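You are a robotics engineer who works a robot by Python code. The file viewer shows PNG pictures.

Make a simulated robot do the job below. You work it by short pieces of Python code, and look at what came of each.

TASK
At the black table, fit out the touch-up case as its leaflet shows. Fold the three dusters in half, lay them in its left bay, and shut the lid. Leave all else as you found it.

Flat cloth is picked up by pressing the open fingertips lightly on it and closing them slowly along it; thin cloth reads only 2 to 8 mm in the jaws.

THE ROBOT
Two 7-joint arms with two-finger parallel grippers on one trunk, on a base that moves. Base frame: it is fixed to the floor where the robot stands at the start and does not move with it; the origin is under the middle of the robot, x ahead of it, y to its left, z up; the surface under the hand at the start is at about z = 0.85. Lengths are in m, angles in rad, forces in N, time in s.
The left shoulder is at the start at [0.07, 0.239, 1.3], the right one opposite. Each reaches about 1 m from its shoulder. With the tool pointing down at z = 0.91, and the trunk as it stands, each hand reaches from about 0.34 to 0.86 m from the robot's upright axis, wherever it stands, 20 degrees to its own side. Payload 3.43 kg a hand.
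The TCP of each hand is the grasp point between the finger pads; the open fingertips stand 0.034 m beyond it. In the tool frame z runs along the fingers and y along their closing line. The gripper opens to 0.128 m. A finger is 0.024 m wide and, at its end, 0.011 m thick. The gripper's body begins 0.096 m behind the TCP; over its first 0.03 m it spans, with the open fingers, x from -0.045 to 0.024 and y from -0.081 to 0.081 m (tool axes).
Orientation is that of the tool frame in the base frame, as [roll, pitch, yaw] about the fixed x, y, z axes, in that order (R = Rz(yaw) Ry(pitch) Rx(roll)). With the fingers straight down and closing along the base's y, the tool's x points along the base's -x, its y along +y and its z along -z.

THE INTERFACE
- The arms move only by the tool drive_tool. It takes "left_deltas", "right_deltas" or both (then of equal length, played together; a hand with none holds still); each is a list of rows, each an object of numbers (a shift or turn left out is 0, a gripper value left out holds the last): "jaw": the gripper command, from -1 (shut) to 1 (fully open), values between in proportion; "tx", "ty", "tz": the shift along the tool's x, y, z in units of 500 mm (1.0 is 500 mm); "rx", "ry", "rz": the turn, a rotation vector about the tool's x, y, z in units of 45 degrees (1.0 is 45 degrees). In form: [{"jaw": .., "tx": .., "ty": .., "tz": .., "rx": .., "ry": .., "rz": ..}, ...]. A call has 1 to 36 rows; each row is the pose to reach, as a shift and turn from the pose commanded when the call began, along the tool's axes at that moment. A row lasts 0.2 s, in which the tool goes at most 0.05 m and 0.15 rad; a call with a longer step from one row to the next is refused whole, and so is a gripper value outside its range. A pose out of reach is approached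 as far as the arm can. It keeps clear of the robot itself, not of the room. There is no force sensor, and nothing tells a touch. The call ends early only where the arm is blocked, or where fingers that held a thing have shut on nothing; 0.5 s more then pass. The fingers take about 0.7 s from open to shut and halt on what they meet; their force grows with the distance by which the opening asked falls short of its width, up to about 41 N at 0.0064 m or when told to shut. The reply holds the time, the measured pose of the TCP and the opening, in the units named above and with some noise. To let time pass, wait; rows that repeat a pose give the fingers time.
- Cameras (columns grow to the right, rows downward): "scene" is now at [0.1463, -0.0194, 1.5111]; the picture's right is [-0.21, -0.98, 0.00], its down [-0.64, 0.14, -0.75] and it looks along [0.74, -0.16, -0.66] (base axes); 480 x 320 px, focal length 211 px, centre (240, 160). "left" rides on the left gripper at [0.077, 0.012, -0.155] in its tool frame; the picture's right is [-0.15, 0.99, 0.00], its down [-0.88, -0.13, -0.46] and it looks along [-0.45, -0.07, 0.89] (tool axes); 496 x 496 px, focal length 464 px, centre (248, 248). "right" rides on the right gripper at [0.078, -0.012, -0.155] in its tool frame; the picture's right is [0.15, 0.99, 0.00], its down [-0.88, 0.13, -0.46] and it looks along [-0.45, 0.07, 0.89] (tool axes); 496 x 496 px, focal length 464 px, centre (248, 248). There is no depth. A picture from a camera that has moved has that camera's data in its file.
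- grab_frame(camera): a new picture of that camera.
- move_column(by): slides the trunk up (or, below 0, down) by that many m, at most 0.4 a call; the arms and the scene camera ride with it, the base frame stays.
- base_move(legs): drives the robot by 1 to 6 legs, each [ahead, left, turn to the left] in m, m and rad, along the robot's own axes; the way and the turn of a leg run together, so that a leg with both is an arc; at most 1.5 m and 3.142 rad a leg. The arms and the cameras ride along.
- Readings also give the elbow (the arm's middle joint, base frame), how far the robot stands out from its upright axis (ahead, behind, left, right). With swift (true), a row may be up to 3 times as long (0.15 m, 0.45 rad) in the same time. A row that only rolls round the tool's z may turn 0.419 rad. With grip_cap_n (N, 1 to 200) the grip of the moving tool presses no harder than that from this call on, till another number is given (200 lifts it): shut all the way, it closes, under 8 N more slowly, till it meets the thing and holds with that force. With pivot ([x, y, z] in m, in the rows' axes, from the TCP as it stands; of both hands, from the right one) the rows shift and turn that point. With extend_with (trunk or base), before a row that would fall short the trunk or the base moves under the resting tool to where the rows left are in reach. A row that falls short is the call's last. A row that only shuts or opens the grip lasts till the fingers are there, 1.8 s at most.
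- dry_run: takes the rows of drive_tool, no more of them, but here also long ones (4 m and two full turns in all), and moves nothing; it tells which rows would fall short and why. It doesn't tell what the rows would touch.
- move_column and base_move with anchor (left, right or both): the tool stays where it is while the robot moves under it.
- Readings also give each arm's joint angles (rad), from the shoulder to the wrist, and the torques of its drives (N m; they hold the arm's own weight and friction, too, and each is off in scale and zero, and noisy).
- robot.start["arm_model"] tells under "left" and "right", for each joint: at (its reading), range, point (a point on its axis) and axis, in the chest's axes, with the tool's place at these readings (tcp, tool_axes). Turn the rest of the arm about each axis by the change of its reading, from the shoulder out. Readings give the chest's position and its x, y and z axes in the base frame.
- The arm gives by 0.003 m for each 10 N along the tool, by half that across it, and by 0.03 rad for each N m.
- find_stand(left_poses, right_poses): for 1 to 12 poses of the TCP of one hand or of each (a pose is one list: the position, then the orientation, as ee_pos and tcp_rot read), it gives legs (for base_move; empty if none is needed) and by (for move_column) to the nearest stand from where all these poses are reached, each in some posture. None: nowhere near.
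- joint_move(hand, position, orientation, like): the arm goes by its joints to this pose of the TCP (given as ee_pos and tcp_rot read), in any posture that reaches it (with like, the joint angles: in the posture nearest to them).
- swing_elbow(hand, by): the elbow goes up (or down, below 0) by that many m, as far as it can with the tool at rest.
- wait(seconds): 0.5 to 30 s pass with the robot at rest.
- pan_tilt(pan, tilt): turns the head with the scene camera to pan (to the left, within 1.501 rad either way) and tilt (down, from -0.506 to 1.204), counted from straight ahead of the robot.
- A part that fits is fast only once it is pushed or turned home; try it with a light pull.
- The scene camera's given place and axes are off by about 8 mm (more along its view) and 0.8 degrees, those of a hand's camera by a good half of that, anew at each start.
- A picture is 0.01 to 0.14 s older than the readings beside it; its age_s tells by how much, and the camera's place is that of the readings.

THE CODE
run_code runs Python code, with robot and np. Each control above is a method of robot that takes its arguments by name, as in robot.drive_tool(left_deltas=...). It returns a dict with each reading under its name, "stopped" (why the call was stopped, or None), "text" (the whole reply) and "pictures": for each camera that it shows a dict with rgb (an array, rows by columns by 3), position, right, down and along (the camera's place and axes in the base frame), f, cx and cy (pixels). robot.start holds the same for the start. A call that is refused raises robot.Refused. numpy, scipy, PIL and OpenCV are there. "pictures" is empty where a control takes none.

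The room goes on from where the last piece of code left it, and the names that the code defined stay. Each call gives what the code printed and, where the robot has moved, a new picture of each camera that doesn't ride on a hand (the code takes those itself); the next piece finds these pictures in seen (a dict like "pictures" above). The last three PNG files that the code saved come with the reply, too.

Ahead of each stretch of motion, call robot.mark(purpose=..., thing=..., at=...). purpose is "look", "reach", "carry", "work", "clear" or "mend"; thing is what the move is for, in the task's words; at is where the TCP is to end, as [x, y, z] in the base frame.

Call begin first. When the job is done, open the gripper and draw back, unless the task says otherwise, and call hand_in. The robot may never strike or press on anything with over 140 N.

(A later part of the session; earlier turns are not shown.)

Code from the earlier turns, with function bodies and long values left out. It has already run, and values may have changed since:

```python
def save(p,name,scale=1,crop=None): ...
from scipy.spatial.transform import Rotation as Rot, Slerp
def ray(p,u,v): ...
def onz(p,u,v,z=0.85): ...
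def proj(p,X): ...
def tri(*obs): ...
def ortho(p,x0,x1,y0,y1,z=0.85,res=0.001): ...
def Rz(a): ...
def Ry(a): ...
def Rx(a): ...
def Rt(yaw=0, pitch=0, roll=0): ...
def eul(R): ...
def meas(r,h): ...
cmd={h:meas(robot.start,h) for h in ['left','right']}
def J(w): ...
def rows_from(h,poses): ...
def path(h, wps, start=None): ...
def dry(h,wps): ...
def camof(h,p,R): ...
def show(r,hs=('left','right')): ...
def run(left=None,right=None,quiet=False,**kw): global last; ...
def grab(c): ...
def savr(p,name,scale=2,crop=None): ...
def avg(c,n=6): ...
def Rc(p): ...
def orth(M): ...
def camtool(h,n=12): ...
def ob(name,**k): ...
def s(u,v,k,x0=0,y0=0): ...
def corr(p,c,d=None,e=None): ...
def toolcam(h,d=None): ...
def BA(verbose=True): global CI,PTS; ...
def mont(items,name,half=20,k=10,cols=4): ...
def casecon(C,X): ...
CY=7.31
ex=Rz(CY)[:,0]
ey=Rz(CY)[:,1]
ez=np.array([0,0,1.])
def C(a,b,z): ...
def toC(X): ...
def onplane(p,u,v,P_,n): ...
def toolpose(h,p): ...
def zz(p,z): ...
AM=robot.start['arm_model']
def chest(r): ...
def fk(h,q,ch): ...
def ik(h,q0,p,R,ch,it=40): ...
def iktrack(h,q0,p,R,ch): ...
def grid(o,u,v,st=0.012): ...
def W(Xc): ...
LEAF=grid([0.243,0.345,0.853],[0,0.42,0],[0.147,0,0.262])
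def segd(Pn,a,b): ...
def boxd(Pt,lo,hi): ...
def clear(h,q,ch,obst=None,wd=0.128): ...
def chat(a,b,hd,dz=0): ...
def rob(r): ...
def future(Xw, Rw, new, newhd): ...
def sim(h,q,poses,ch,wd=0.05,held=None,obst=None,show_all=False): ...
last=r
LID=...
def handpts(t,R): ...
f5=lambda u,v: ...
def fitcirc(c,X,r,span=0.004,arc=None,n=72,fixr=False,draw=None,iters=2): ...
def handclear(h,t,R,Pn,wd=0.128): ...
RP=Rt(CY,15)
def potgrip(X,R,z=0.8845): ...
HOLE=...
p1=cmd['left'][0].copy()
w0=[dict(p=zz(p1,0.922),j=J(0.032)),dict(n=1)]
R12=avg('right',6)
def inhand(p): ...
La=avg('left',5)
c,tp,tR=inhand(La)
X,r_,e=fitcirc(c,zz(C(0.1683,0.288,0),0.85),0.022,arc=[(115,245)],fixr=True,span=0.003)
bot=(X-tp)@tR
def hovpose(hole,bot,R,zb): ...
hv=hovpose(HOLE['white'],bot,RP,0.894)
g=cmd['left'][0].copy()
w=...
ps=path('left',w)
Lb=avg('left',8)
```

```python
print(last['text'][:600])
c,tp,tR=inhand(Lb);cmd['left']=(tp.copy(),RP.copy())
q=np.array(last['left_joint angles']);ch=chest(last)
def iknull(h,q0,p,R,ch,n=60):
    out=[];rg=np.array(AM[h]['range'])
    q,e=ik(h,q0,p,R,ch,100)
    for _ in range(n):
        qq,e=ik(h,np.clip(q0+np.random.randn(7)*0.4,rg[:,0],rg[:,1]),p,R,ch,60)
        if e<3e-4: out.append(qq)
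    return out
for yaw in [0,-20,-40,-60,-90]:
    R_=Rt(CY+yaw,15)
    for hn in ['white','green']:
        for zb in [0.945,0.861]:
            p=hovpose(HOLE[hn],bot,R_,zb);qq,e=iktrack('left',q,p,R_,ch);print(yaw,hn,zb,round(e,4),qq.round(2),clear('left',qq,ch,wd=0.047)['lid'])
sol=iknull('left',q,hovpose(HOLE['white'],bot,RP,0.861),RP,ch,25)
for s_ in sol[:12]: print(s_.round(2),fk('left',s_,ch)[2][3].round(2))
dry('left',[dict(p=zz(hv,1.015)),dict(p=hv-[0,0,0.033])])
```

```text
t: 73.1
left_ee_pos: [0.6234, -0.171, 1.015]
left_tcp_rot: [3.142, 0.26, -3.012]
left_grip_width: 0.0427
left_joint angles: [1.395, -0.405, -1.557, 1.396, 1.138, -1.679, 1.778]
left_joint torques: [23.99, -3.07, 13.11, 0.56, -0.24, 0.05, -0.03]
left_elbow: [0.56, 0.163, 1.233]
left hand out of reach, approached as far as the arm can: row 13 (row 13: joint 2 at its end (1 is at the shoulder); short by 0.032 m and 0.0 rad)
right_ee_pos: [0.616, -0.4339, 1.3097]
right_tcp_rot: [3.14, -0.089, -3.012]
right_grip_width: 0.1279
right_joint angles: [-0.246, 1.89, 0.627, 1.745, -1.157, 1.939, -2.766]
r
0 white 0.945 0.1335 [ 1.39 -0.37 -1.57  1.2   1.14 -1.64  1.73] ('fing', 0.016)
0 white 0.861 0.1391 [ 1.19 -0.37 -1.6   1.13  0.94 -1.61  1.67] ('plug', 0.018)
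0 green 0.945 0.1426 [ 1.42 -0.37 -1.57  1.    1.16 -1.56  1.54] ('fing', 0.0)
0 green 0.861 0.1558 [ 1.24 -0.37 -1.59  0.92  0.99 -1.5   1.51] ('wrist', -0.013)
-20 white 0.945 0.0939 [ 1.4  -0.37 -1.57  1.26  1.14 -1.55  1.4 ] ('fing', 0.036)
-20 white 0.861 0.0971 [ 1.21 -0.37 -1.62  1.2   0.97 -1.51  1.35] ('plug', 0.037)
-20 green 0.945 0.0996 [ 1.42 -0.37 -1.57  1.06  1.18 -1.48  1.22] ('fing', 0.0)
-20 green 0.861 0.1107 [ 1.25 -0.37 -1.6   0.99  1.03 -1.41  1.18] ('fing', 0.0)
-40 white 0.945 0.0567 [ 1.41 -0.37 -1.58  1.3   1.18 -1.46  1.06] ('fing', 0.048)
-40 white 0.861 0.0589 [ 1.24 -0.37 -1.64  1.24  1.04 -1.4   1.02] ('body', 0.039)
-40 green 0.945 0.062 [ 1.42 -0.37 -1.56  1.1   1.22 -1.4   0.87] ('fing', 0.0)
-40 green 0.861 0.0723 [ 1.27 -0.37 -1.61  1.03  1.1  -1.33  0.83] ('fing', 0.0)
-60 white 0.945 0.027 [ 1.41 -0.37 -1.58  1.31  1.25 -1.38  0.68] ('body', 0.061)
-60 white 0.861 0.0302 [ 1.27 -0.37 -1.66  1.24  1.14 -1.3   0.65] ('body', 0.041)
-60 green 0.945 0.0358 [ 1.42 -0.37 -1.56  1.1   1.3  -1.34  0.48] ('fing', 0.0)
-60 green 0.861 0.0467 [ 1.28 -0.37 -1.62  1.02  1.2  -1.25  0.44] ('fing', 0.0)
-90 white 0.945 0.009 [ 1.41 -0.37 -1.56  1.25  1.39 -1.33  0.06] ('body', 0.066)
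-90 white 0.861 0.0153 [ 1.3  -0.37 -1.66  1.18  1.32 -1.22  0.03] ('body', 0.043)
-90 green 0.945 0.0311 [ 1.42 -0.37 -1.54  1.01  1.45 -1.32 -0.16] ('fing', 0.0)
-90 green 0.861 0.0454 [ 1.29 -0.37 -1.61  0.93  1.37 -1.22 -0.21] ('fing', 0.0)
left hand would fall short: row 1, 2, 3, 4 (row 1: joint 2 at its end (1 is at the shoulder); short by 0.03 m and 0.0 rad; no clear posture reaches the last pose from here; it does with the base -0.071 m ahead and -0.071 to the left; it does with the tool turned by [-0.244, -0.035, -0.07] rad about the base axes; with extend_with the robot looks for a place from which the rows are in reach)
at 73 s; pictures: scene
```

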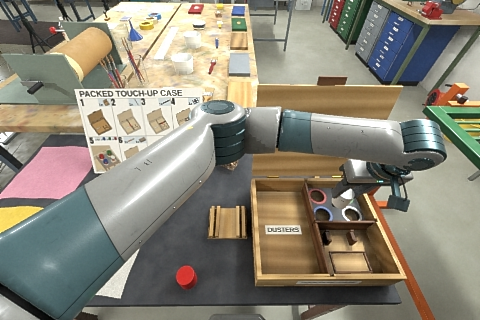

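```python
from scipy.optimize import minimize
import time
o,hd=rob(last);oc=toC(o);print(oc,hd-CY)
for hdg in [-10,-15,-20,-25]:
    ch_=chat(oc[0],oc[1],hdg);s_=[]
    for yaw in [0]:
        R_=Rt(CY+yaw,15)
        for hn in ['white','green']:
            p=hovpose(HOLE[hn],bot,R_,0.861);qq,e=iktrack('left',q,p,R_,ch_);s_.append((hn,round(e,4),qq[1].round(2),qq[3].round(2),clear('left',qq,ch_,wd=0.047)['lid']))
    R_=Rt(CY,20);qq,e=iktrack('left',np.array([1.26,0.44,-1.587,1.878,0.997,-1.484,1.471]),potgrip(C(0.38,0.206,0),R_),R_,ch_);s_.append(('gpot',round(e,4),qq[3].round(2),clear('left',qq,ch_,wd=0.06)))
    print(hdg,s_)
BRd=np.array([0.333-0.191,-0.105+0.062,0]);BRd/=np.linalg.norm(BRd);BRw=Rz(CY)@BRd;BRn=np.cross(ez,BRw)
LIDs=W(np.vstack([grid([0.157,-0.181,0.932],[0,0.362,0],[0.068,0,0.292],0.02),grid([0.22,-0.04,1.22],[0,0.08,0],[0.025,0,0.025],0.02)]));LEAFs=W(grid([0.243,0.345,0.853],[0,0.42,0],[0.147,0,0.262],0.03))
def allclear(h,q,ch,wd):
    t,R,pts,_=fk(h,q,ch);out=[]
    for Pn in (LIDs,LEAFs):
        d=handclear(h,t,R,Pn,wd)
        out+=[d['body'],d['cam'],d['plug'],segd(Pn,t-0.17*R[:,2],pts[5]).min()-0.055,segd(Pn,pts[5],pts[4]).min()-0.052,segd(Pn,pts[4],pts[3]).min()-0.06,segd(Pn,pts[3],pts[1]).min()-0.07]
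    return t,R,np.array(out)
def search(h,x0,mis=15,tilt=5,amax=-0.42,legd=0.46):
    rg=np.array(AM[h]['range'])
    def cons(x):
        ch_=chat(x[7],x[8],np.degrees(x[9]),x[10]);t,R,cl=allclear(h,x[:7],ch_,0.05);tip=t+0.03*R[:,2];d=tip-C(0.297,-0.093,0.857)
        return np.concatenate([cl-x[11],[0.002-abs(d@BRn),0.002-abs(d[2]),0.025-abs(d@BRw),np.sin(np.radians(mis))-abs(R[:,1]@BRw),np.sin(np.radians(tilt))-abs(R[2,1]),-R[2,2]-0.75,
            np.hypot(x[7]+0.15,x[8]+0.15)-legd,np.hypot(x[7]+0.34,x[8]+0.55)-0.42]])
    b=[(rg[i,0]+0.1,rg[i,1]-0.1) for i in range(7)]+[(-0.8,amax),(-0.4,0.6),(-1.7,1.7),(-0.15,0.15),(-0.1,0.06)];b[3]=(0.35,2.4)
    r=minimize(lambda x:-x[11]+0.002*x[9]**2,x0,method='SLSQP',bounds=b,constraints=dict(type='ineq',fun=cons),options=dict(maxiter=80))
    return r.x,cons(r.x).min()
t0=time.time()
for x0 in [[1.3,0.8,-1.5,1.2,1.6,-1.4,1.0,-0.42,0.25,-1.0,0,0],[1.3,0.8,-1.5,1.2,1.6,-1.4,-1.5,-0.42,0.25,-1.0,0,0]]:
    x,v=search('left',np.array(x0));print('L',x.round(3),v,time.time()-t0)
```

```text
[-0.4216  0.2285  0.    ] -0.09073178135162685
-10 [('white', np.float64(0.0055), np.float64(-0.37), np.float64(1.23), ('fing', 0.1)), ('green', np.float64(0.0), np.float64(-0.37), np.float64(1.05), ('fing', 0.038)), ('gpot', np.float64(0.0), np.float64(1.2), {'lid': ('cam', 0.017), 'leaf': ('body', 0.058)})]
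-15 [('white', np.float64(0.0), np.float64(-0.28), np.float64(1.32), ('upper', 0.096)), ('green', np.float64(0.0), np.float64(-0.26), np.float64(1.16), ('fing', 0.038)), ('gpot', np.float64(0.0), np.float64(1.31), {'lid': ('cam', 0.017), 'leaf': ('body', 0.058)})]
-20 [('white', np.float64(0.0), np.float64(-0.17), np.float64(1.4), ('upper', 0.074)), ('green', np.float64(0.0), np.float64(-0.14), np.float64(1.26), ('fing', 0.038)), ('gpot', np.float64(0.0), np.float64(1.41), {'lid': ('cam', 0.017), 'leaf': ('body', 0.058)})]
-25 [('white', np.float64(0.0), np.float64(-0.07), np.float64(1.49), ('upper', 0.053)), ('green', np.float64(0.0), np.float64(-0.03), np.float64(1.36), ('fing', 0.038)), ('gpot', np.float64(0.0), np.float64(1.5), {'lid': ('cam', 0.017), 'leaf': ('body', 0.058)})]
L [ 1.186  1.212 -1.128  1.521  1.388 -1.507  0.959 -0.42   0.292 -1.236 -0.15   0.025] -1.8401397280931597e-08 0.26209592819213867
L [ 1.271  1.244 -1.256  1.502  1.634 -1.528 -1.686 -0.42   0.293 -1.253 -0.15   0.024] -6.2804135225746904e-09 0.3911559581756592
at 73 s; pictures: none, as the robot has not moved
```

```python
def search(h,x0,mis=15,tilt=5,amax=-0.42,legd=0.46,dzr=(-0.15,0.15),hr=(-1.7,1.7),fixb=None):
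    rg=np.array(AM[h]['range'])
    def cons(x):
        ch_=chat(x[7],x[8],np.degrees(x[9]),x[10]);t,R,cl=allclear(h,x[:7],ch_,0.05);tip=t+0.03*R[:,2];d=tip-C(0.297,-0.093,0.857)
        return np.concatenate([cl-x[11],[0.002-d@BRn,0.002+d@BRn,0.002-d[2],0.002+d[2],0.02-d@BRw,0.02+d@BRw,np.sin(np.radians(mis))**2-(R[:,1]@BRw)**2,np.sin(np.radians(tilt))**2-(R[2,1])**2,-R[2,2]-0.75,
            np.hypot(x[7]+0.15,x[8]+0.15)-legd,np.hypot(x[7]+0.34,x[8]+0.55)-0.42]])
    b=[(rg[i,0]+0.1,rg[i,1]-0.1) for i in range(7)]+[(-0.8,amax),fixb or (-0.4,0.6),hr,dzr,(-0.1,0.06)];b[3]=(0.35,2.4)
    r=minimize(lambda x:-x[11]+0.002*x[9]**2,x0,method='SLSQP',bounds=b,constraints=dict(type='ineq',fun=cons),options=dict(maxiter=150))
    t,R,cl=allclear(h,r.x[:7],chat(r.x[7],r.x[8],np.degrees(r.x[9]),r.x[10]),0.05)
    return r.x,round(cons(r.x).min(),4),toC(t).round(3),(Rz(-CY)@R[:,2]).round(2),(Rz(-CY)@R[:,1]).round(2),cl[:7].round(3)
xl=np.array([1.3,0.8,-1.5,1.2,1.6,-1.4,1.0,-0.42,0.25,-1.0,0,0])
for mis,tilt,dzr in [(15,5,(0,0.001)),(25,10,(0,0.001)),(15,15,(0,0.001)),(25,20,(0,0.001)),(15,10,(-0.08,0))]:
    print('L',mis,tilt,*search('left',xl,mis,tilt,dzr=dzr))
xr=np.array([1.3,0.8,-1.5,1.2,1.6,-1.4,1.0,-0.5,-0.1,0.6,0,0])
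np.random.seed(0)
for mis,tilt,legd in [(15,5,0.38),(30,10,0.38),(30,20,0.46),(45,10,0.38)]:
    best=None
    for k in range(10):
        x0=xr.copy();x0[:7]=np.array([-0.665,2.028,1.072,1.967,-1.044,1.792,-2.339])+np.random.randn(7)*0.6 if k%2 else x0[:7]*[1,1,-1,1,-1,-1,1]+np.random.randn(7)*0.6
        r_=search('right',x0,mis,tilt,legd=legd)
        if r_[1]>-0.002 and (best is None or r_[0][11]>best[0][11]): best=r_
    print('R',mis,tilt,legd,*(best or ['none']))
```

```text
L 15 5 [ 0.9275  1.2799 -1.2206  1.4591  1.6342 -1.2414  1.3262 -0.42    0.2439 -1.261   0.     -0.0023] -0.0 [ 0.284 -0.083  0.888] [-0.19 -0.08 -0.98] [ 0.03  1.   -0.09] [ 0.098  0.021  0.125  0.07   0.028 -0.002 -0.001]
L 25 10 [ 0.8344  1.2392 -1.0918  1.3349  1.7938 -1.1972  1.3065 -0.42    0.2686 -1.2497  0.      0.0169] -0.0 [ 0.288 -0.079  0.887] [-0.31 -0.21 -0.93] [-0.15  0.97 -0.17] [0.113 0.044 0.143 0.099 0.039 0.017 0.025]
L 15 15 [ 0.8299  1.2546 -1.099   1.3814  1.7512 -1.1315  1.1752 -0.42    0.2817 -1.2585  0.      0.0213] -0.0 [ 0.286 -0.078  0.887] [-0.26 -0.24 -0.93] [ 0.02  0.97 -0.26] [0.108 0.037 0.138 0.089 0.036 0.021 0.037]
L 25 20 [ 0.7264  1.2264 -0.98    1.288   1.9107 -1.0696  1.1571 -0.42    0.3062 -1.2593  0.      0.0422] -0.0 [ 0.289 -0.074  0.885] [-0.35 -0.38 -0.86] [-0.16  0.93 -0.34] [0.121 0.053 0.151 0.108 0.052 0.042 0.062]
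L 15 10 [ 0.9468  1.284  -1.0411  1.4307  1.73   -1.3826  1.2712 -0.42    0.2721 -1.2593 -0.08    0.0272] -0.0 [ 0.287 -0.081  0.887] [-0.28 -0.16 -0.95] [ 0.03  0.98 -0.17] [0.111 0.039 0.14  0.091 0.048 0.027 0.028]
R 15 5 0.38 [-1.0519  1.7938  0.5864  1.0764 -0.6402  1.4416 -2.1562 -0.5297 -0.1344  0.9901 -0.15    0.06  ] -0.0 [ 0.291 -0.1    0.884] [-0.45  0.36 -0.82] [0.53 0.85 0.09] [0.105 0.071 0.149 0.129 0.06  0.067 0.118]
R 30 10 0.38 [ 2.8671  1.0972  2.4656  2.0563 -2.7623  0.7128 -0.5567 -0.5745 -0.0061  0.9567 -0.1184 -0.0234] -0.0 [ 0.257 -0.09   0.879] [ 0.66  0.03 -0.75] [0.15 0.97 0.17] [ 0.     0.015  0.    -0.023  0.031  0.101  0.177]
R 30 20 0.46 [ 1.1578  1.2998 -1.2709  1.0743 -0.9036  1.5524 -2.2975 -0.42    0.2224  0.4027 -0.15    0.0598] -0.0 [ 0.312 -0.117  0.878] [-0.19  0.63 -0.75] [0.71 0.62 0.34] [0.101 0.06  0.145 0.116 0.06  0.076 0.131]
R 45 10 0.38 [ 0.9209  0.6094 -0.6017  0.9971 -1.5771  1.7136 -1.8144 -0.42    0.1174  0.116  -0.0642  0.06  ] -0.0 [ 0.3   -0.113  0.881] [-0.18  0.64 -0.75] [0.88 0.45 0.17] [0.071 0.06  0.123 0.102 0.06  0.08  0.141]
at 73 s; pictures: none, as the robot has not moved
```

```python
xr=np.array([1.1578,1.2998,-1.2709,1.0743,-0.9036,1.5524,-2.2975,-0.42,0.2224,0.4027,-0.05,0.03])
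for fixb,legd in [((0.228,0.229),0.4),((0.10,0.23),0.40)]:
  for mis,tilt,dzr in [(15,5,(-0.001,0.0)),(25,8,(-0.001,0)),(25,15,(-0.001,0)),(35,10,(-0.001,0)),(20,8,(-0.1,0)),(30,10,(-0.1,0))]:
    best=None
    for k in range(6):
        x0=xr.copy();x0[:7]+=np.random.randn(7)*0.4*(k>0)
        r_=search('right',x0,mis,tilt,legd=legd,dzr=dzr,fixb=fixb)
        if r_[1]>-0.002 and (best is None or r_[0][11]>best[0][11]): best=r_
    print('R',mis,tilt,*(best or ['none']))
```

```text
R 15 5 [ 0.8982  1.276  -1.2488  1.0704 -1.1467  1.5124 -2.4211 -0.42    0.228   0.5162 -0.001  -0.009 ] -0.0 [ 0.289 -0.099  0.885] [-0.38  0.33 -0.87] [0.53 0.85 0.09] [ 0.094  0.056  0.139  0.113 -0.009  0.006  0.089]
R 25 8 [ 0.7793  1.2504 -1.091   0.9984 -1.0638  1.5209 -2.3749 -0.42    0.228   0.4928 -0.001   0.0113] -0.0 [ 0.288 -0.103  0.883] [-0.34  0.47 -0.82] [0.66 0.73 0.14] [0.084 0.055 0.132 0.109 0.011 0.028 0.101]
R 25 15 [ 0.8673  1.2907 -1.298   1.0168 -0.8738  1.4027 -2.5092 -0.42    0.228   0.4812 -0.001   0.0263] -0.0 [ 0.286 -0.106  0.883] [-0.28  0.55 -0.79] [0.66 0.71 0.26] [0.081 0.044 0.126 0.099 0.026 0.048 0.117]
R 35 10 [ 0.6762  1.2365 -0.9793  0.9435 -0.9552  1.5086 -2.33   -0.42    0.228   0.477  -0.001   0.0315] -0.0 [ 0.286 -0.107  0.882] [-0.29  0.59 -0.75] [0.78 0.6  0.17] [0.074 0.055 0.123 0.104 0.032 0.049 0.114]
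R 20 8 [-0.813   1.9667 -0.6296  1.2833 -0.128   0.8338 -2.8433 -0.42    0.228   0.8252  0.      0.0252] -0.0 [ 0.323 -0.104  0.888] [-0.25  0.1  -0.96] [ 0.57  0.82 -0.06] [0.107 0.067 0.154 0.12  0.025 0.025 0.082]
R 30 10 [ 0.9915  1.3028 -1.1817  1.0488 -0.9461  1.6401 -2.2559 -0.42    0.228   0.4541 -0.1     0.0366] -0.0 [ 0.288 -0.106  0.882] [-0.34  0.57 -0.75] [0.72 0.67 0.17] [0.084 0.061 0.132 0.113 0.037 0.05  0.111]
R 15 5 [ 0.85    1.281  -1.2337  1.1071 -1.0446  1.5091 -2.3472 -0.42    0.1451  0.6    -0.001   0.027 ] -0.0 [ 0.291 -0.1    0.883] [-0.46  0.37 -0.81] [0.53 0.85 0.09] [0.106 0.072 0.15  0.131 0.027 0.027 0.081]
R 25 8 [ 0.7435  1.2691 -1.1249  1.0548 -0.9257  1.4841 -2.3198 -0.42    0.1451  0.5757 -0.001   0.0481] -0.0 [ 0.29  -0.105  0.882] [-0.41  0.52 -0.75] [0.66 0.73 0.14] [0.096 0.072 0.143 0.126 0.048 0.052 0.1  ]
R 25 15 [ 0.9474  1.1861 -1.3421  1.022  -0.8672  1.4019 -2.4121 -0.42    0.1451  0.4798 -0.001   0.06  ] -0.0 [ 0.299 -0.11   0.882] [-0.33  0.58 -0.75] [0.66 0.71 0.26] [0.101 0.066 0.145 0.122 0.06  0.069 0.118]
R 35 10 [ 1.0688  0.9735 -1.3884  0.962  -0.9442  1.4147 -2.188  -0.42    0.1451  0.3111 -0.001   0.06  ] -0.0 [ 0.292 -0.109  0.882] [-0.29  0.59 -0.75] [0.78 0.6  0.17] [0.08  0.061 0.13  0.11  0.06  0.079 0.135]
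R 20 8 [ 0.872   1.2824 -0.9987  1.1419 -1.0364  1.7025 -2.1994 -0.42    0.1451  0.5446 -0.1     0.0546] -0.0 [ 0.293 -0.104  0.882] [-0.46  0.48 -0.75] [0.6  0.79 0.14] [0.108 0.079 0.152 0.136 0.055 0.056 0.1  ]
R 30 10 [ 1.232   0.9715 -1.3476  1.0948 -1.0585  1.5496 -2.0506 -0.42    0.1451  0.2633 -0.1     0.06  ] -0.0 [ 0.294 -0.108  0.883] [-0.3   0.53 -0.79] [0.72 0.67 0.17] [0.085 0.06  0.133 0.11  0.06  0.081 0.14 ]
at 73 s; pictures: none, as the robot has not moved
```

```python
def sync(r,keepR=()):
    for h in ['left','right']:
        p,R=toolpose(h,avg(h,6))
        cmd[h]=(p,cmd[h][1] if h in keepR else R)
robot.mark(purpose="carry",thing="white pot",at=(hv-[0,0,0.033]).tolist())
r=robot.base_move(legs=[[0,0,float(np.radians(-15))]],anchor='left');last=r;print(r['text'])
sync(r,keepR=('left',))
Lb=avg('left',8);c,tp,tR=inhand(Lb);print(toC(tp),Rot.from_matrix(RP.T@tR).as_rotvec())
def holefit(c,names=('white','green','blue','red'),arcs={}):
    out={}
    for n in names:
        X,r_,e=fitcirc(c,HOLE[n],0.0295,span=0.003,fixr=False,arc=arcs.get(n));out[n]=X;print(n,toC(X),round(r_,4),round(e,5))
    return out
hf=holefit(c,('white','blue'),{'white':[(-130,130)],'blue':[(30,130),(230,290)]})
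X,r_,e=fitcirc(c,tp+tR@bot,0.022,arc=[(115,245)],fixr=True,span=0.003);print((X-tp)@tR,bot)
save(Lb,'l.png',2)
```

```text
t: 75.9
left_ee_pos: [0.6236, -0.1705, 1.0151]
left_tcp_rot: [3.142, 0.257, -3.012]
left_grip_width: 0.0427
left_joint angles: [1.389, -0.119, -1.52, 1.618, 1.152, -1.751, 1.958]
left_joint torques: [26.86, -1.77, 13.59, 0.54, -0.29, -0.17, -0.01]
left_elbow: [0.625, 0.157, 1.225]
right_ee_pos: [0.4708, -0.5434, 1.3098]
right_tcp_rot: [3.14, -0.087, 3.011]
right_grip_width: 0.1279
right_joint angles: [-0.246, 1.888, 0.627, 1.744, -1.157, 1.939, -2.768]
right_joint torques: [7.13, 25.59, 5.25, -3.73, -0.02, 0.02, 0.11]
right_elbow: [0.169, -0.586, 1.44]
trunk travel left (down, up): [-0.779, 0.161]
robot x, y, heading: [0.1197, 0.0649, -0.135]
stands out: [0.56, 0.3, 0.3, 0.72]
chest position: [0.1277, 0.0626, 1.299]
chest axes: [[0.9909, -0.1344, -0.0035], [0.1344, 0.9909, 0.0027], [0.0031, -0.0031, 1.0]]
head pan, tilt: [0.002, 0.852]
[ 0.0422 -0.0712  1.0156] [ 0.0006  0.0059 -0.002 ]
white [ 0.0392 -0.1321  0.887 ] 0.0295 8e-05
blue [ 0.0388 -0.0401  0.887 ] 0.0294 5e-05
[0.0134 0.0001 0.066 ] [0.0134 0.0002 0.066 ]
at 76 s; pictures: scene, l.png
```

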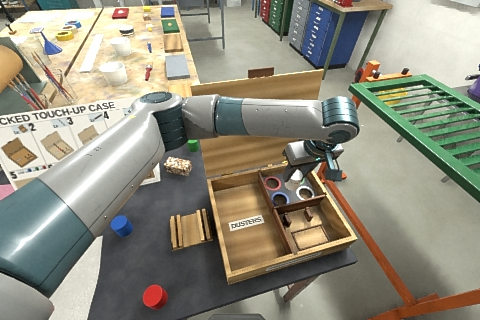

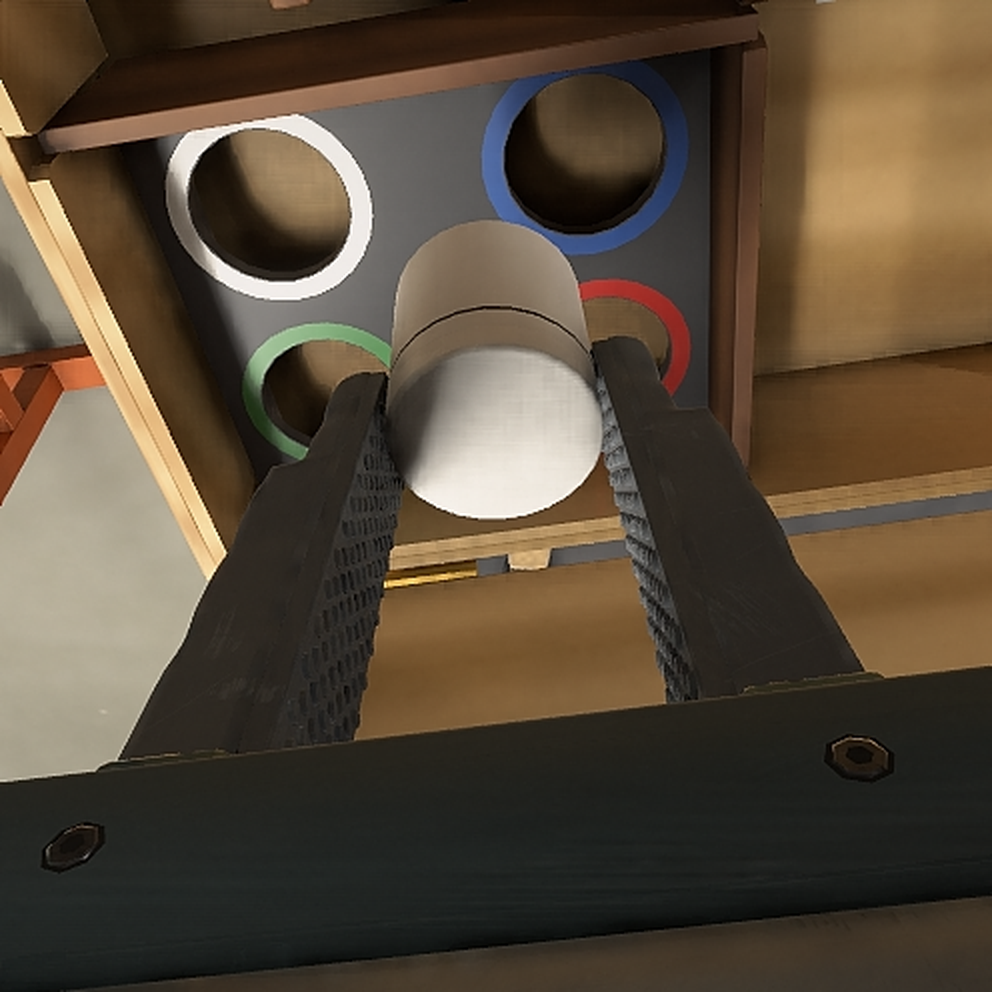

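```python
def simok(h,ps,wd,minc=0.008,held=None,obst=None):
    q=np.array(last[h+'_joint angles']);ch=chest(last);worst=(1,);emax=0
    for p,R,j in ps:
        q,e=iktrack(h,q,p,R,ch);emax=max(emax,e);c=clear(h,q,ch,obst,wd)
        for k in c:
            if c[k][1]<worst[0]: worst=(c[k][1],k,c[k][0],toC(p).round(3).tolist())
    print('sim: ikerr',round(emax,4),'worst',worst,q.round(2))
    assert emax<0.002 and worst[0]>=minc,'path not safe'
HOLE['white']=C(0.039,-0.1318,0.887)
hv=hovpose(HOLE['white'],bot,RP,0.8935)
w=[dict(p=zz(hv,1.013),v=0.035),dict(p=hv,v=0.02)]
ps=path('left',w);simok('left',ps,0.044)
run(left=ps)
Lb=avg('left',8);c,tp,tR=inhand(Lb);save(Lb,'l.png',3);print('pot bottom',toC(tp+tR@bot))
```

```text
sim: ikerr 0.0 worst (0.085, 'lid', 'upper', [0.039, -0.102, 1.014]) [ 1.32 -0.26 -1.59  1.35  1.08 -1.64  1.87]
t 77.4 stopped: None
left pos [ 0.6241 -0.2317  0.9604] err [-0.0002  0.0005 -0.0003] roterr [-0.     0.005 -0.002] grip 0.0427 elbow [0.596, 0.101, 1.201] 
   q [1.328, -0.262, -1.592, 1.368, 1.086, -1.646, 1.888] tq [25.99, -2.21, 12.92, 1.25, -0.36, 0.16, -0.18]
pot bottom [ 0.0387 -0.132   0.8934]
at 77 s; pictures: scene, l.png
```

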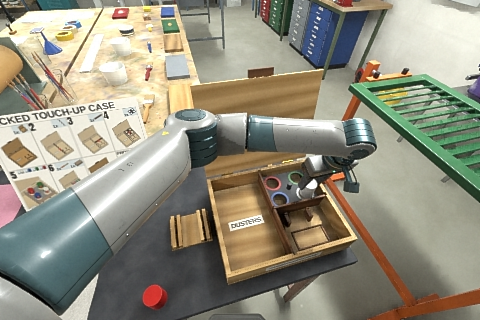

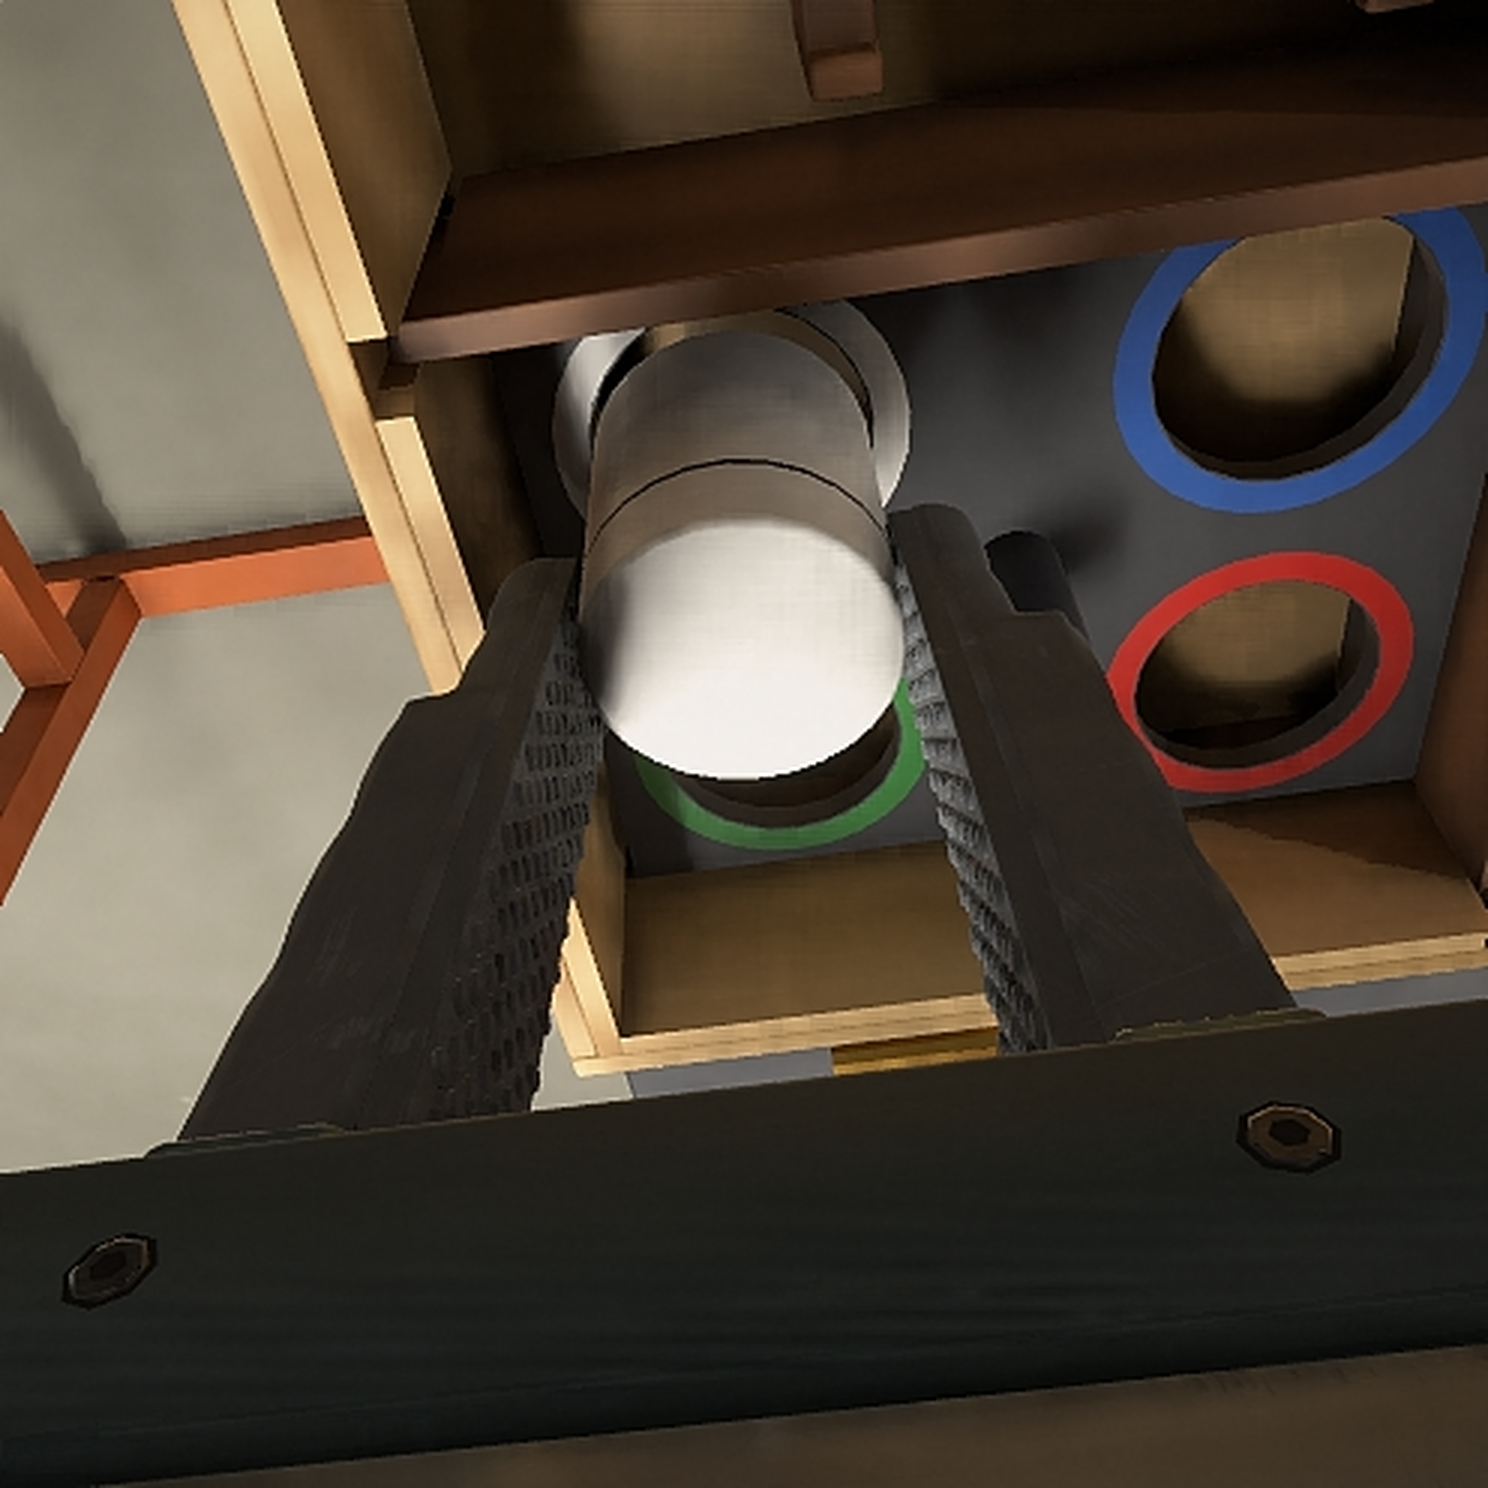

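```python
hf=holefit(c,('white','blue','red'),{'white':[(65,125),(235,290)],'blue':[(-120,60)],'red':[(0,250)]})
pb=tp+tR@bot;d=hf['white']-pb;d[2]=0;print(d@Rz(CY))
assert np.linalg.norm(d)<0.003
def lowerpot(d):
    p1=cmd['left'][0]+d;z0=p1[2]
    r=run(left=[dict(p=p1-[0,0,0.003]),dict(p=p1-[0,0,0.015],v=0.005)])
    if r['left_ee_pos'][2]-(z0-0.015)<0.002 and not r['stopped']:
        r=run(left=[dict(p=p1-[0,0,0.0335],v=0.007)])
    Lc=avg('left',5);c,tp,tR=inhand(Lc);save(Lc,'l.png',2);print('pot bottom',toC(tp+tR@bot))
lowerpot(d)
```

```text
white [ 0.0387 -0.1318  0.887 ] 0.0293 8e-05
blue [ 0.0386 -0.04    0.887 ] 0.0293 6e-05
red [ 0.1064 -0.0399  0.887 ] 0.0294 4e-05
[0.     0.0003 0.    ]
t 79.2 stopped: None
left pos [ 0.6234 -0.2305  0.9451] err [-0.0008  0.0014 -0.0006] roterr [-0.     0.005 -0.002] grip 0.0427 elbow [0.594, 0.102, 1.191] 
   q [1.304, -0.26, -1.606, 1.361, 1.065, -1.628, 1.888] tq [25.9, -3.7, 12.77, 1.07, -0.39, 0.04, 0.07]
t 80.2 stopped: None
left pos [ 0.6234 -0.231   0.928 ] err [-0.0008  0.0009  0.0008] roterr [-0.     0.004 -0.002] grip 0.0427 elbow [0.59, 0.101, 1.181] 
   q [1.279, -0.264, -1.623, 1.342, 1.042, -1.607, 1.881] tq [24.55, -3.09, 10.93, 2.07, -0.14, 0.41, 0.01]
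pot bottom [ 0.0384 -0.1311  0.8611]
at 80 s; pictures: scene, l.png
```

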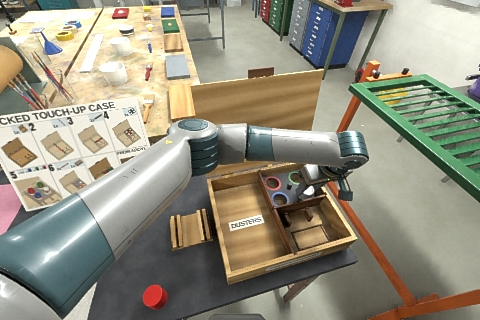

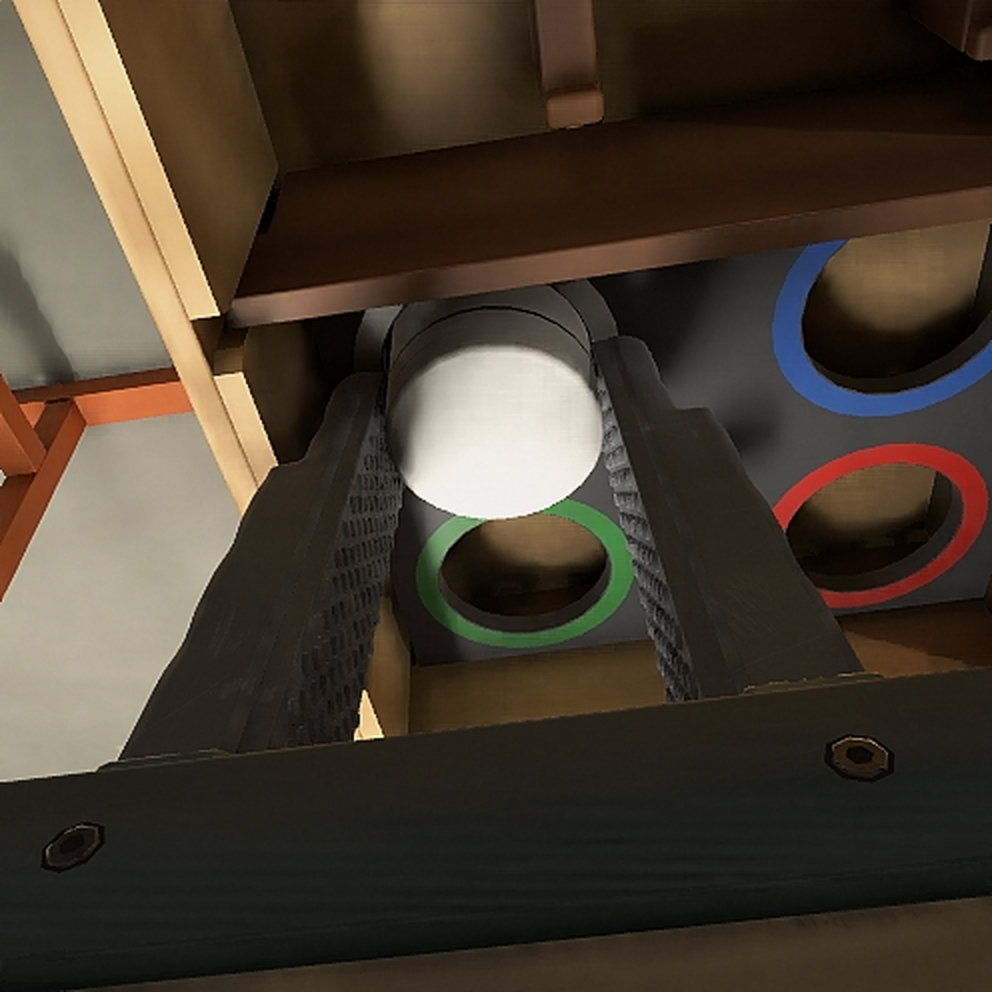

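```python
def release_reach(prev,name,X,R,via=(),doit=True):
    p1=cmd['left'][0].copy();g=potgrip(X,R)
    w0=[dict(p=p1+[0,0,0.001],j=J(0.049)),dict(n=1)]
    w=[dict(p=zz(p1,0.985),v=0.03),dict(p=zz(p1,1.005)+0.04*ey-0.01*ex,j=J(0.066))]+list(via)+[dict(p=g+[0,0,0.075],R=R),dict(p=g+[0,0,0.035],v=0.04),dict(p=g,v=0.02)]
    simok('left',path('left',w0+w),0.066)
    if not doit: return
    robot.mark(purpose="clear",thing=prev,at=zz(p1,0.985).tolist())
    run(left=w0,quiet=True)
    robot.mark(purpose="reach",thing=name,at=g.tolist())
    run(left=w)
    La=avg('left',4);save(La,'a.png',2);c,tp,tR=inhand(La)
    Xb,r_,e=fitcirc(c,zz(X,0.85),0.022,arc=[(115,245)],fixr=True,span=0.005,iters=3);print('bottom',toC(Xb),e,'in tool',(Xb-tp)@tR)
    Xt,r_,e=fitcirc(c,zz(Xb,0.903),0.022,arc=[(-60,60)],fixr=True,span=0.003);print('top',toC(Xt),e)
    return Xb
Xb=release_reach('white pot','blue pot',C(0.0785,0.4528,0),RP)
```

```text
sim: ikerr 0.0083 worst (0.076, 'lid', 'fore', [0.032, -0.008, 1.003]) [ 1.15  1.23 -1.65  2.41  0.85 -1.36  1.55]
Traceback (most recent call last):
  File "code56", line 16, in <module>
    Xb=release_reach('white pot','blue pot',C(0.0785,0.4528,0),RP)
  File "code56", line 6, in release_reach
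    simok('left',path('left',w0+w),0.066)
    ~~~~~^^^^^^^^^^^^^^^^^^^^^^^^^^^^^^^^
  File "code54", line 9, in simok
    assert emax<0.002 and worst[0]>=minc,'path not safe'
           ^^^^^^^^^^^^^^^^^^^^^^^^^^^^^
AssertionError: path not safe
at 80 s; pictures: none, as the robot has not moved
```

```python
q=np.array(last['left_joint angles']);ch=chest(last)
def trial(h,q,wps,start,wd=0.066):
    emax=0;mc=1;rg=np.array(AM[h]['range']);mj=9
    for p,R,j in path(h,wps,start):
        q,e=iktrack(h,q,p,R,ch);emax=max(emax,e);mc=min(mc,min(v[1] for v in clear(h,q,ch,None,wd).values()));m=np.minimum(q-rg[:,0],rg[:,1]-q)
        if m.min()<mj: mj=m.min();ji=m.argmin()+1
    return round(emax,4),mc,round(mj,2),ji,q.round(1)
p1=cmd['left'][0]
for nm,X in [('blue',C(0.0785,0.4528,0)),('red',C(-0.13,0.356,0))]:
  for yaw,pit in [(0,8),(0,0),(30,15),(60,15),(-90,10),(-130,15),(90,15)]:
    R_=Rt(CY+yaw,pit);g=potgrip(X,R_)
    print(nm,yaw,pit,*trial('left',q,[dict(p=zz(p1,1.0)),dict(p=g+[0,0,0.085],R=R_),dict(p=g)],(p1,RP,0)))
qr=np.array(last['right_joint angles'])
for yaw,pit in [(0,15),(30,15),(60,15),(90,15)]:
    R_=Rt(CY+yaw,pit);g=potgrip(C(-0.13,0.356,0),R_)
    print('right red',yaw,pit,*trial('right',qr,[dict(p=C(-0.1,0,1.1),R=Rt(CY+yaw/2,pit)),dict(p=g+[0,0,0.085],R=R_),dict(p=g)],cmd['right']+(1,)))
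```

```text
blue 0 8 0.0 0.07 0.09 4 [ 1.1  1.2 -1.6  2.3  1.  -1.4  1.4]
blue 0 0 0.0 0.068 0.14 2 [ 1.1  1.2 -1.5  2.2  1.2 -1.4  1.3]
blue 30 15 0.0 0.067 0.04 4 [ 1.1  1.1 -1.6  2.4  0.9 -1.6  2.1]
blue 60 15 0.0 0.058 0.07 6 [ 1.1  1.1 -1.5  2.3  1.  -1.7  2.6]
blue -90 10 0.0 0.056 0.14 2 [ 1.3  1.3 -1.7  2.2  1.3 -1.1 -0.3]
blue -130 15 0.0 0.049 0.14 2 [ 1.3  1.2 -1.8  2.1  1.6 -1.2 -1.2]
blue 90 15 0.0188 0.053 0.03 7 [ 0.8  1.  -1.1  2.2  1.1 -1.9  3. ]
red 0 8 0.2099 0.083 0.03 4 [ 1.   0.8 -1.8  2.5  0.7 -1.8  2.3]
red 0 0 0.1657 0.083 0.03 4 [ 1.   0.9 -1.7  2.5  0.9 -1.7  2.1]
red 30 15 0.1476 0.082 0.03 4 [ 1.1  0.6 -2.   2.5  0.8 -2.   3. ]
red 60 15 0.1303 0.082 0.03 7 [ 0.8  0.6 -1.5  2.5  0.9 -2.   3. ]
red -90 10 0.2266 0.083 0.03 4 [ 1.2  1.  -2.   2.5  0.7 -1.4  0.5]
red -130 15 0.1589 0.082 0.03 4 [ 1.3  1.1 -2.   2.5  1.  -1.2 -0.3]
red 90 15 0.2373 0.082 0.03 7 [ 0.5  0.5 -1.1  2.5  0.8 -2.   3. ]
right red 0 15 0.785 0.107 0.03 4 [-1.1  2.5  1.1  2.5 -2.1  1.7  0.2]
right red 30 15 0.7436 0.085 0.03 4 [-1.1  2.5  1.1  2.5 -2.3  1.7 -0.5]
right red 60 15 0.6257 0.086 0.03 4 [-1.1  2.5  1.1  2.5 -2.4  1.3 -1.3]
right red 90 15 0.5363 0.088 0.03 4 [-1.1  2.5  1.1  2.5 -2.3  1.1 -2. ]
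at 80 s; pictures: none, as the robot has not moved
```

```python
ch0=chest(last)
for dz in [0.11,0.15]:
  ch=(ch0[0]+[0,0,dz],ch0[1]);st=(p1+[0,0,dz],RP,0)
  for nm,X,opts in [('blue',C(0.0785,0.4528,0),[(0,8),(0,15)]),('red',C(-0.13,0.356,0),[(0,8),(0,5),(40,8),(-120,8),(-150,8)]),('green',C(0.38,0.206,0),[(0,15),(-15,15),(-25,20)]),('cork',C(0.27,0.25,0),[(-20,10),(-20,0)])]:
    for yaw,pit in opts:
        R_=Rt(CY+yaw,pit);g=potgrip(X,R_);via=[dict(p=C(0.06,0.30,1.06),R=R_)] if nm in('green','cork') else []
        if nm=='green': via+=[dict(p=C(0.22,0.29,1.08))]
        print(dz,nm,yaw,pit,*trial('left',q,via+[dict(p=g+[0,0,0.085],R=R_),dict(p=g)],st))
  for hn,pit in [('green',15),('green',20),('red',8),('red',5)]:
        R_=Rt(CY,pit);g=potgrip(HOLE[hn],R_,0.8955);print(dz,'hole',hn,pit,*trial('left',q,[dict(p=g+[0,0,0.085],R=R_),dict(p=g)],st,wd=0.047))
  for yaw,pit in [(0,0),(0,-10),(-90,0),(-90,10)]:
        R_=Rt(CY+yaw,pit);g=C(-0.10,-0.087,0.91);print(dz,'corkplace',yaw,pit,*trial('left',q,[dict(p=g+[0,0,0.085],R=R_),dict(p=g)],st,wd=0.047))
```

```text
0.11 blue 0 8 0.0 0.084 0.2 4 [ 1.1  1.1 -1.8  2.2  0.8 -1.1  1.5]
0.11 blue 0 15 0.0 0.085 0.13 4 [ 1.1  1.1 -1.9  2.2  0.6 -1.2  1.7]
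0.11 red 0 8 0.1376 0.107 0.03 4 [ 0.9  0.7 -2.1  2.5  0.4 -1.6  2.2]
0.11 red 0 5 0.1258 0.106 0.03 4 [ 0.9  0.8 -2.   2.5  0.5 -1.5  2.2]
0.11 red 40 8 0.106 0.108 0.03 4 [ 0.8  0.7 -1.9  2.5  0.5 -1.7  2.8]
0.11 red -120 8 0.1131 0.104 0.03 4 [ 1.3  0.7 -2.4  2.5  0.5 -1.1  0.2]
0.11 red -150 8 0.0919 0.104 0.03 4 [ 1.4  0.7 -2.5  2.5  0.6 -1.  -0.3]
0.11 green 0 15 0.0 0.0 0.11 4 [ 1.2  0.3 -1.6  1.   1.1 -1.1  1.1]
0.11 green -15 15 0.0 0.008 0.1 4 [ 1.2  0.4 -1.7  1.   1.2 -1.   0.8]
0.11 green -25 20 0.0 0.012 0.05 4 [ 1.3  0.4 -1.8  1.1  1.2 -0.9  0.7]
0.11 cork -20 10 0.0 0.0 0.15 4 [ 1.2  0.6 -1.7  1.5  1.1 -1.1  0.9]
0.11 cork -20 0 0.0 0.0 0.25 2 [ 1.2  0.5 -1.6  1.3  1.3 -1.3  0.7]
0.11 hole green 15 0.0 0.034 0.11 2 [ 1.2 -0.3 -1.7  1.   1.  -1.4  1.7]
0.11 hole green 20 0.0 0.034 0.11 2 [ 1.2 -0.3 -1.8  1.   0.9 -1.4  1.7]
0.11 hole red 8 0.0 0.024 0.22 2 [ 1.1 -0.  -1.7  1.3  1.  -1.4  1.7]
0.11 hole red 5 0.0 0.016 0.23 2 [ 1.1 -0.  -1.6  1.3  1.1 -1.4  1.6]
0.11 corkplace 0 0 0.0 0.12 0.15 2 [ 1.  -0.2 -1.7  1.4  1.  -1.5  2. ]
0.11 corkplace 0 -10 0.0 0.119 0.16 2 [ 1.  -0.2 -1.6  1.4  1.2 -1.5  1.8]
0.11 corkplace -90 0 0.0 0.115 0.15 2 [ 1.2 -0.2 -1.9  1.4  1.2 -1.3  0.5]
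0.11 corkplace -90 10 0.0 0.11 0.15 2 [ 1.2 -0.2 -1.9  1.6  1.1 -1.2  0.6]
0.15 blue 0 8 0.0 0.087 0.24 2 [ 1.   1.1 -1.8  2.1  0.8 -1.1  1.5]
0.15 blue 0 15 0.0 0.088 0.19 4 [ 1.   1.1 -1.9  2.1  0.5 -1.1  1.7]
0.15 red 0 8 0.0897 0.118 0.03 4 [ 0.9  0.7 -2.1  2.4  0.4 -1.5  2.2]
0.15 red 0 5 0.0799 0.118 0.03 4 [ 0.9  0.8 -2.1  2.4  0.4 -1.5  2.2]
0.15 red 40 8 0.0656 0.119 0.03 4 [ 0.8  0.7 -1.9  2.4  0.5 -1.6  2.8]
0.15 red -120 8 0.0623 0.119 0.03 4 [ 1.3  0.7 -2.5  2.4  0.5 -1.   0.3]
0.15 red -150 8 0.0431 0.119 0.03 4 [ 1.3  0.6 -2.5  2.4  0.6 -0.9 -0.2]
0.15 green 0 15 0.0 0.0 0.16 4 [ 1.2  0.3 -1.7  0.9  1.2 -1.   1. ]
0.15 green -15 15 0.0 0.008 0.15 4 [ 1.2  0.3 -1.7  0.9  1.2 -0.9  0.7]
0.15 green -25 20 0.0 0.012 0.1 4 [ 1.2  0.4 -1.8  1.   1.2 -0.8  0.7]
0.15 cork -20 10 0.0 0.0 0.19 4 [ 1.2  0.5 -1.8  1.4  1.1 -1.   0.9]
0.15 cork -20 0 0.0 0.0 0.25 2 [ 1.2  0.5 -1.7  1.2  1.3 -1.2  0.7]
0.15 hole green 15 0.0 0.034 0.08 2 [ 1.1 -0.3 -1.7  0.9  0.9 -1.3  1.6]
0.15 hole green 20 0.0 0.034 0.08 2 [ 1.1 -0.3 -1.8  0.9  0.9 -1.3  1.7]
0.15 hole red 8 0.0 0.024 0.22 2 [ 1.1 -0.1 -1.7  1.2  1.  -1.3  1.6]
0.15 hole red 5 0.0 0.016 0.22 2 [ 1.1 -0.1 -1.7  1.2  1.1 -1.3  1.6]
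0.15 corkplace 0 0 0.0 0.132 0.15 2 [ 1.  -0.2 -1.7  1.4  1.  -1.4  1.9]
0.15 corkplace 0 -10 0.0 0.13 0.16 2 [ 0.9 -0.2 -1.7  1.3  1.1 -1.4  1.8]
0.15 corkplace -90 0 0.0 0.127 0.14 2 [ 1.1 -0.3 -1.9  1.4  1.2 -1.3  0.5]
0.15 corkplace -90 10 0.0 0.124 0.15 2 [ 1.1 -0.2 -2.   1.5  1.  -1.1  0.6]
at 80 s; pictures: none, as the robot has not moved
```

```python
ch=chest(last)
RB=Rt(CY,4)
Xb=release_reach('white pot','blue pot',C(0.0785,0.4528,0),RB)
```

```text
sim: ikerr 0.0001 worst (0.074, 'lid', 'fore', [0.033, -0.008, 1.003]) [ 1.13  1.2  -1.53  2.28  1.14 -1.38  1.38]
t 85.6 stopped: None
left pos [0.5914 0.3552 0.9168] err [-0.0024  0.0017 -0.0008] roterr [ 0.001  0.007 -0.005] grip 0.0658 elbow [0.444, 0.658, 1.229] 
   q [1.176, 1.208, -1.587, 2.297, 1.141, -1.367, 1.403] tq [14.94, 4.34, 9.65, 1.48, -0.15, 0.31, -0.07]
bottom [0.0786 0.4528 0.85  ] 5.6117090872064707e-05 in tool [ 0.0028 -0.0011  0.0672]
top [0.0775 0.4529 0.903 ] 9.021278561140503e-05
at 86 s; pictures: scene, a.png
```

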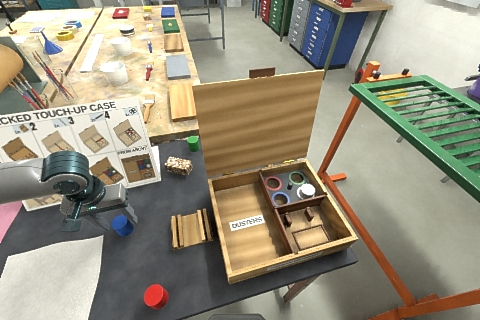

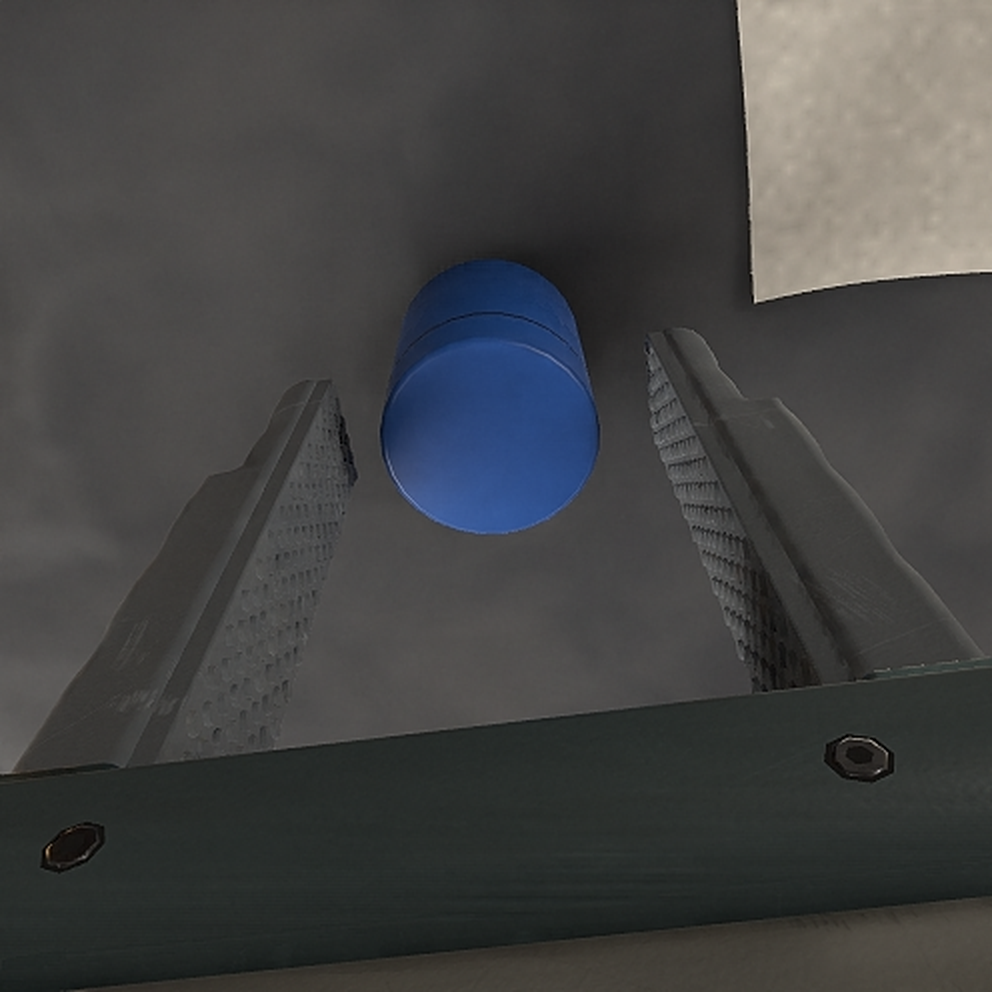

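```python
HOLE.update(white=C(0.0387,-0.1316,0.887),blue=C(0.0386,-0.040,0.887),red=C(0.1064,-0.0399,0.887),green=C(0.1065,-0.1315,0.887))
def grip_carry(name,hole,Xb,R,via=None):
    global bot,Lb
    run(left=[dict(j=-1,n=2)],grip_cap_n=25)
    La=avg('left',5);c,tp,tR=inhand(La)
    X,r_,e=fitcirc(c,Xb,0.022,arc=[(115,245)],fixr=True,span=0.003,iters=3);bot=(X-tp)@tR;print('bottom in tool',bot,e)
    assert 0.04<last['left_grip_width']<0.046
    hv=hovpose(HOLE[hole],bot,R,0.8935);g=cmd['left'][0].copy()
    w=[dict(p=g+[0,0,0.04],v=0.03)]+(via or [dict(p=zz(g,1.015)-0.06*ey)])+[dict(p=zz(hv,1.015)+0.03*ey-0.005*ex,R=R),dict(p=zz(hv,0.995),v=0.03),dict(p=hv,v=0.02)]
    ps=path('left',w);simok('left',ps,0.044)
    robot.mark(purpose="carry",thing=name,at=(hv-[0,0,0.033]).tolist())
    run(left=ps)
    Lb=avg('left',8);save(Lb,'l.png',2)
grip_carry('blue pot','blue',Xb,RB)
c,tp,tR=inhand(Lb);pb=tp+tR@bot;print('pot bottom',toC(pb))
hf=holefit(c,('blue',),{'blue':[(80,135),(225,280)]})
```

```text
t 87.0 stopped: None
left pos [0.5919 0.3547 0.9162] err [-0.0019  0.0012 -0.0014] roterr [-0.002  0.011 -0.005] grip 0.0427 elbow [0.445, 0.657, 1.228] 
   q [1.176, 1.204, -1.587, 2.293, 1.145, -1.37, 1.403] tq [15.48, 4.7, 10.65, 1.74, -0.08, 0.04, -0.13]
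bottom in tool [ 0.0031 -0.0001  0.0664] 5.410265395940604e-05
sim: ikerr 0.0 worst (0.061, 'lid', 'fore', [0.037, -0.04, 0.96]) [ 1.34 -0.03 -1.57  1.59  1.27 -1.6   1.88]
t 91.3 stopped: None
left pos [ 0.6138 -0.1402  0.9588] err [-0.0009  0.0004 -0.0012] roterr [ 0.001  0.005 -0.005] grip 0.0427 elbow [0.632, 0.198, 1.199] 
   q [1.335, -0.019, -1.573, 1.621, 1.271, -1.602, 1.906] tq [27.64, -1.8, 12.68, 1.3, -0.15, -0.01, 0.01]
pot bottom [ 0.0377 -0.0403  0.8928]
blue [ 0.0379 -0.04    0.887 ] 0.0294 3e-05
at 91 s; pictures: scene, l.png
```

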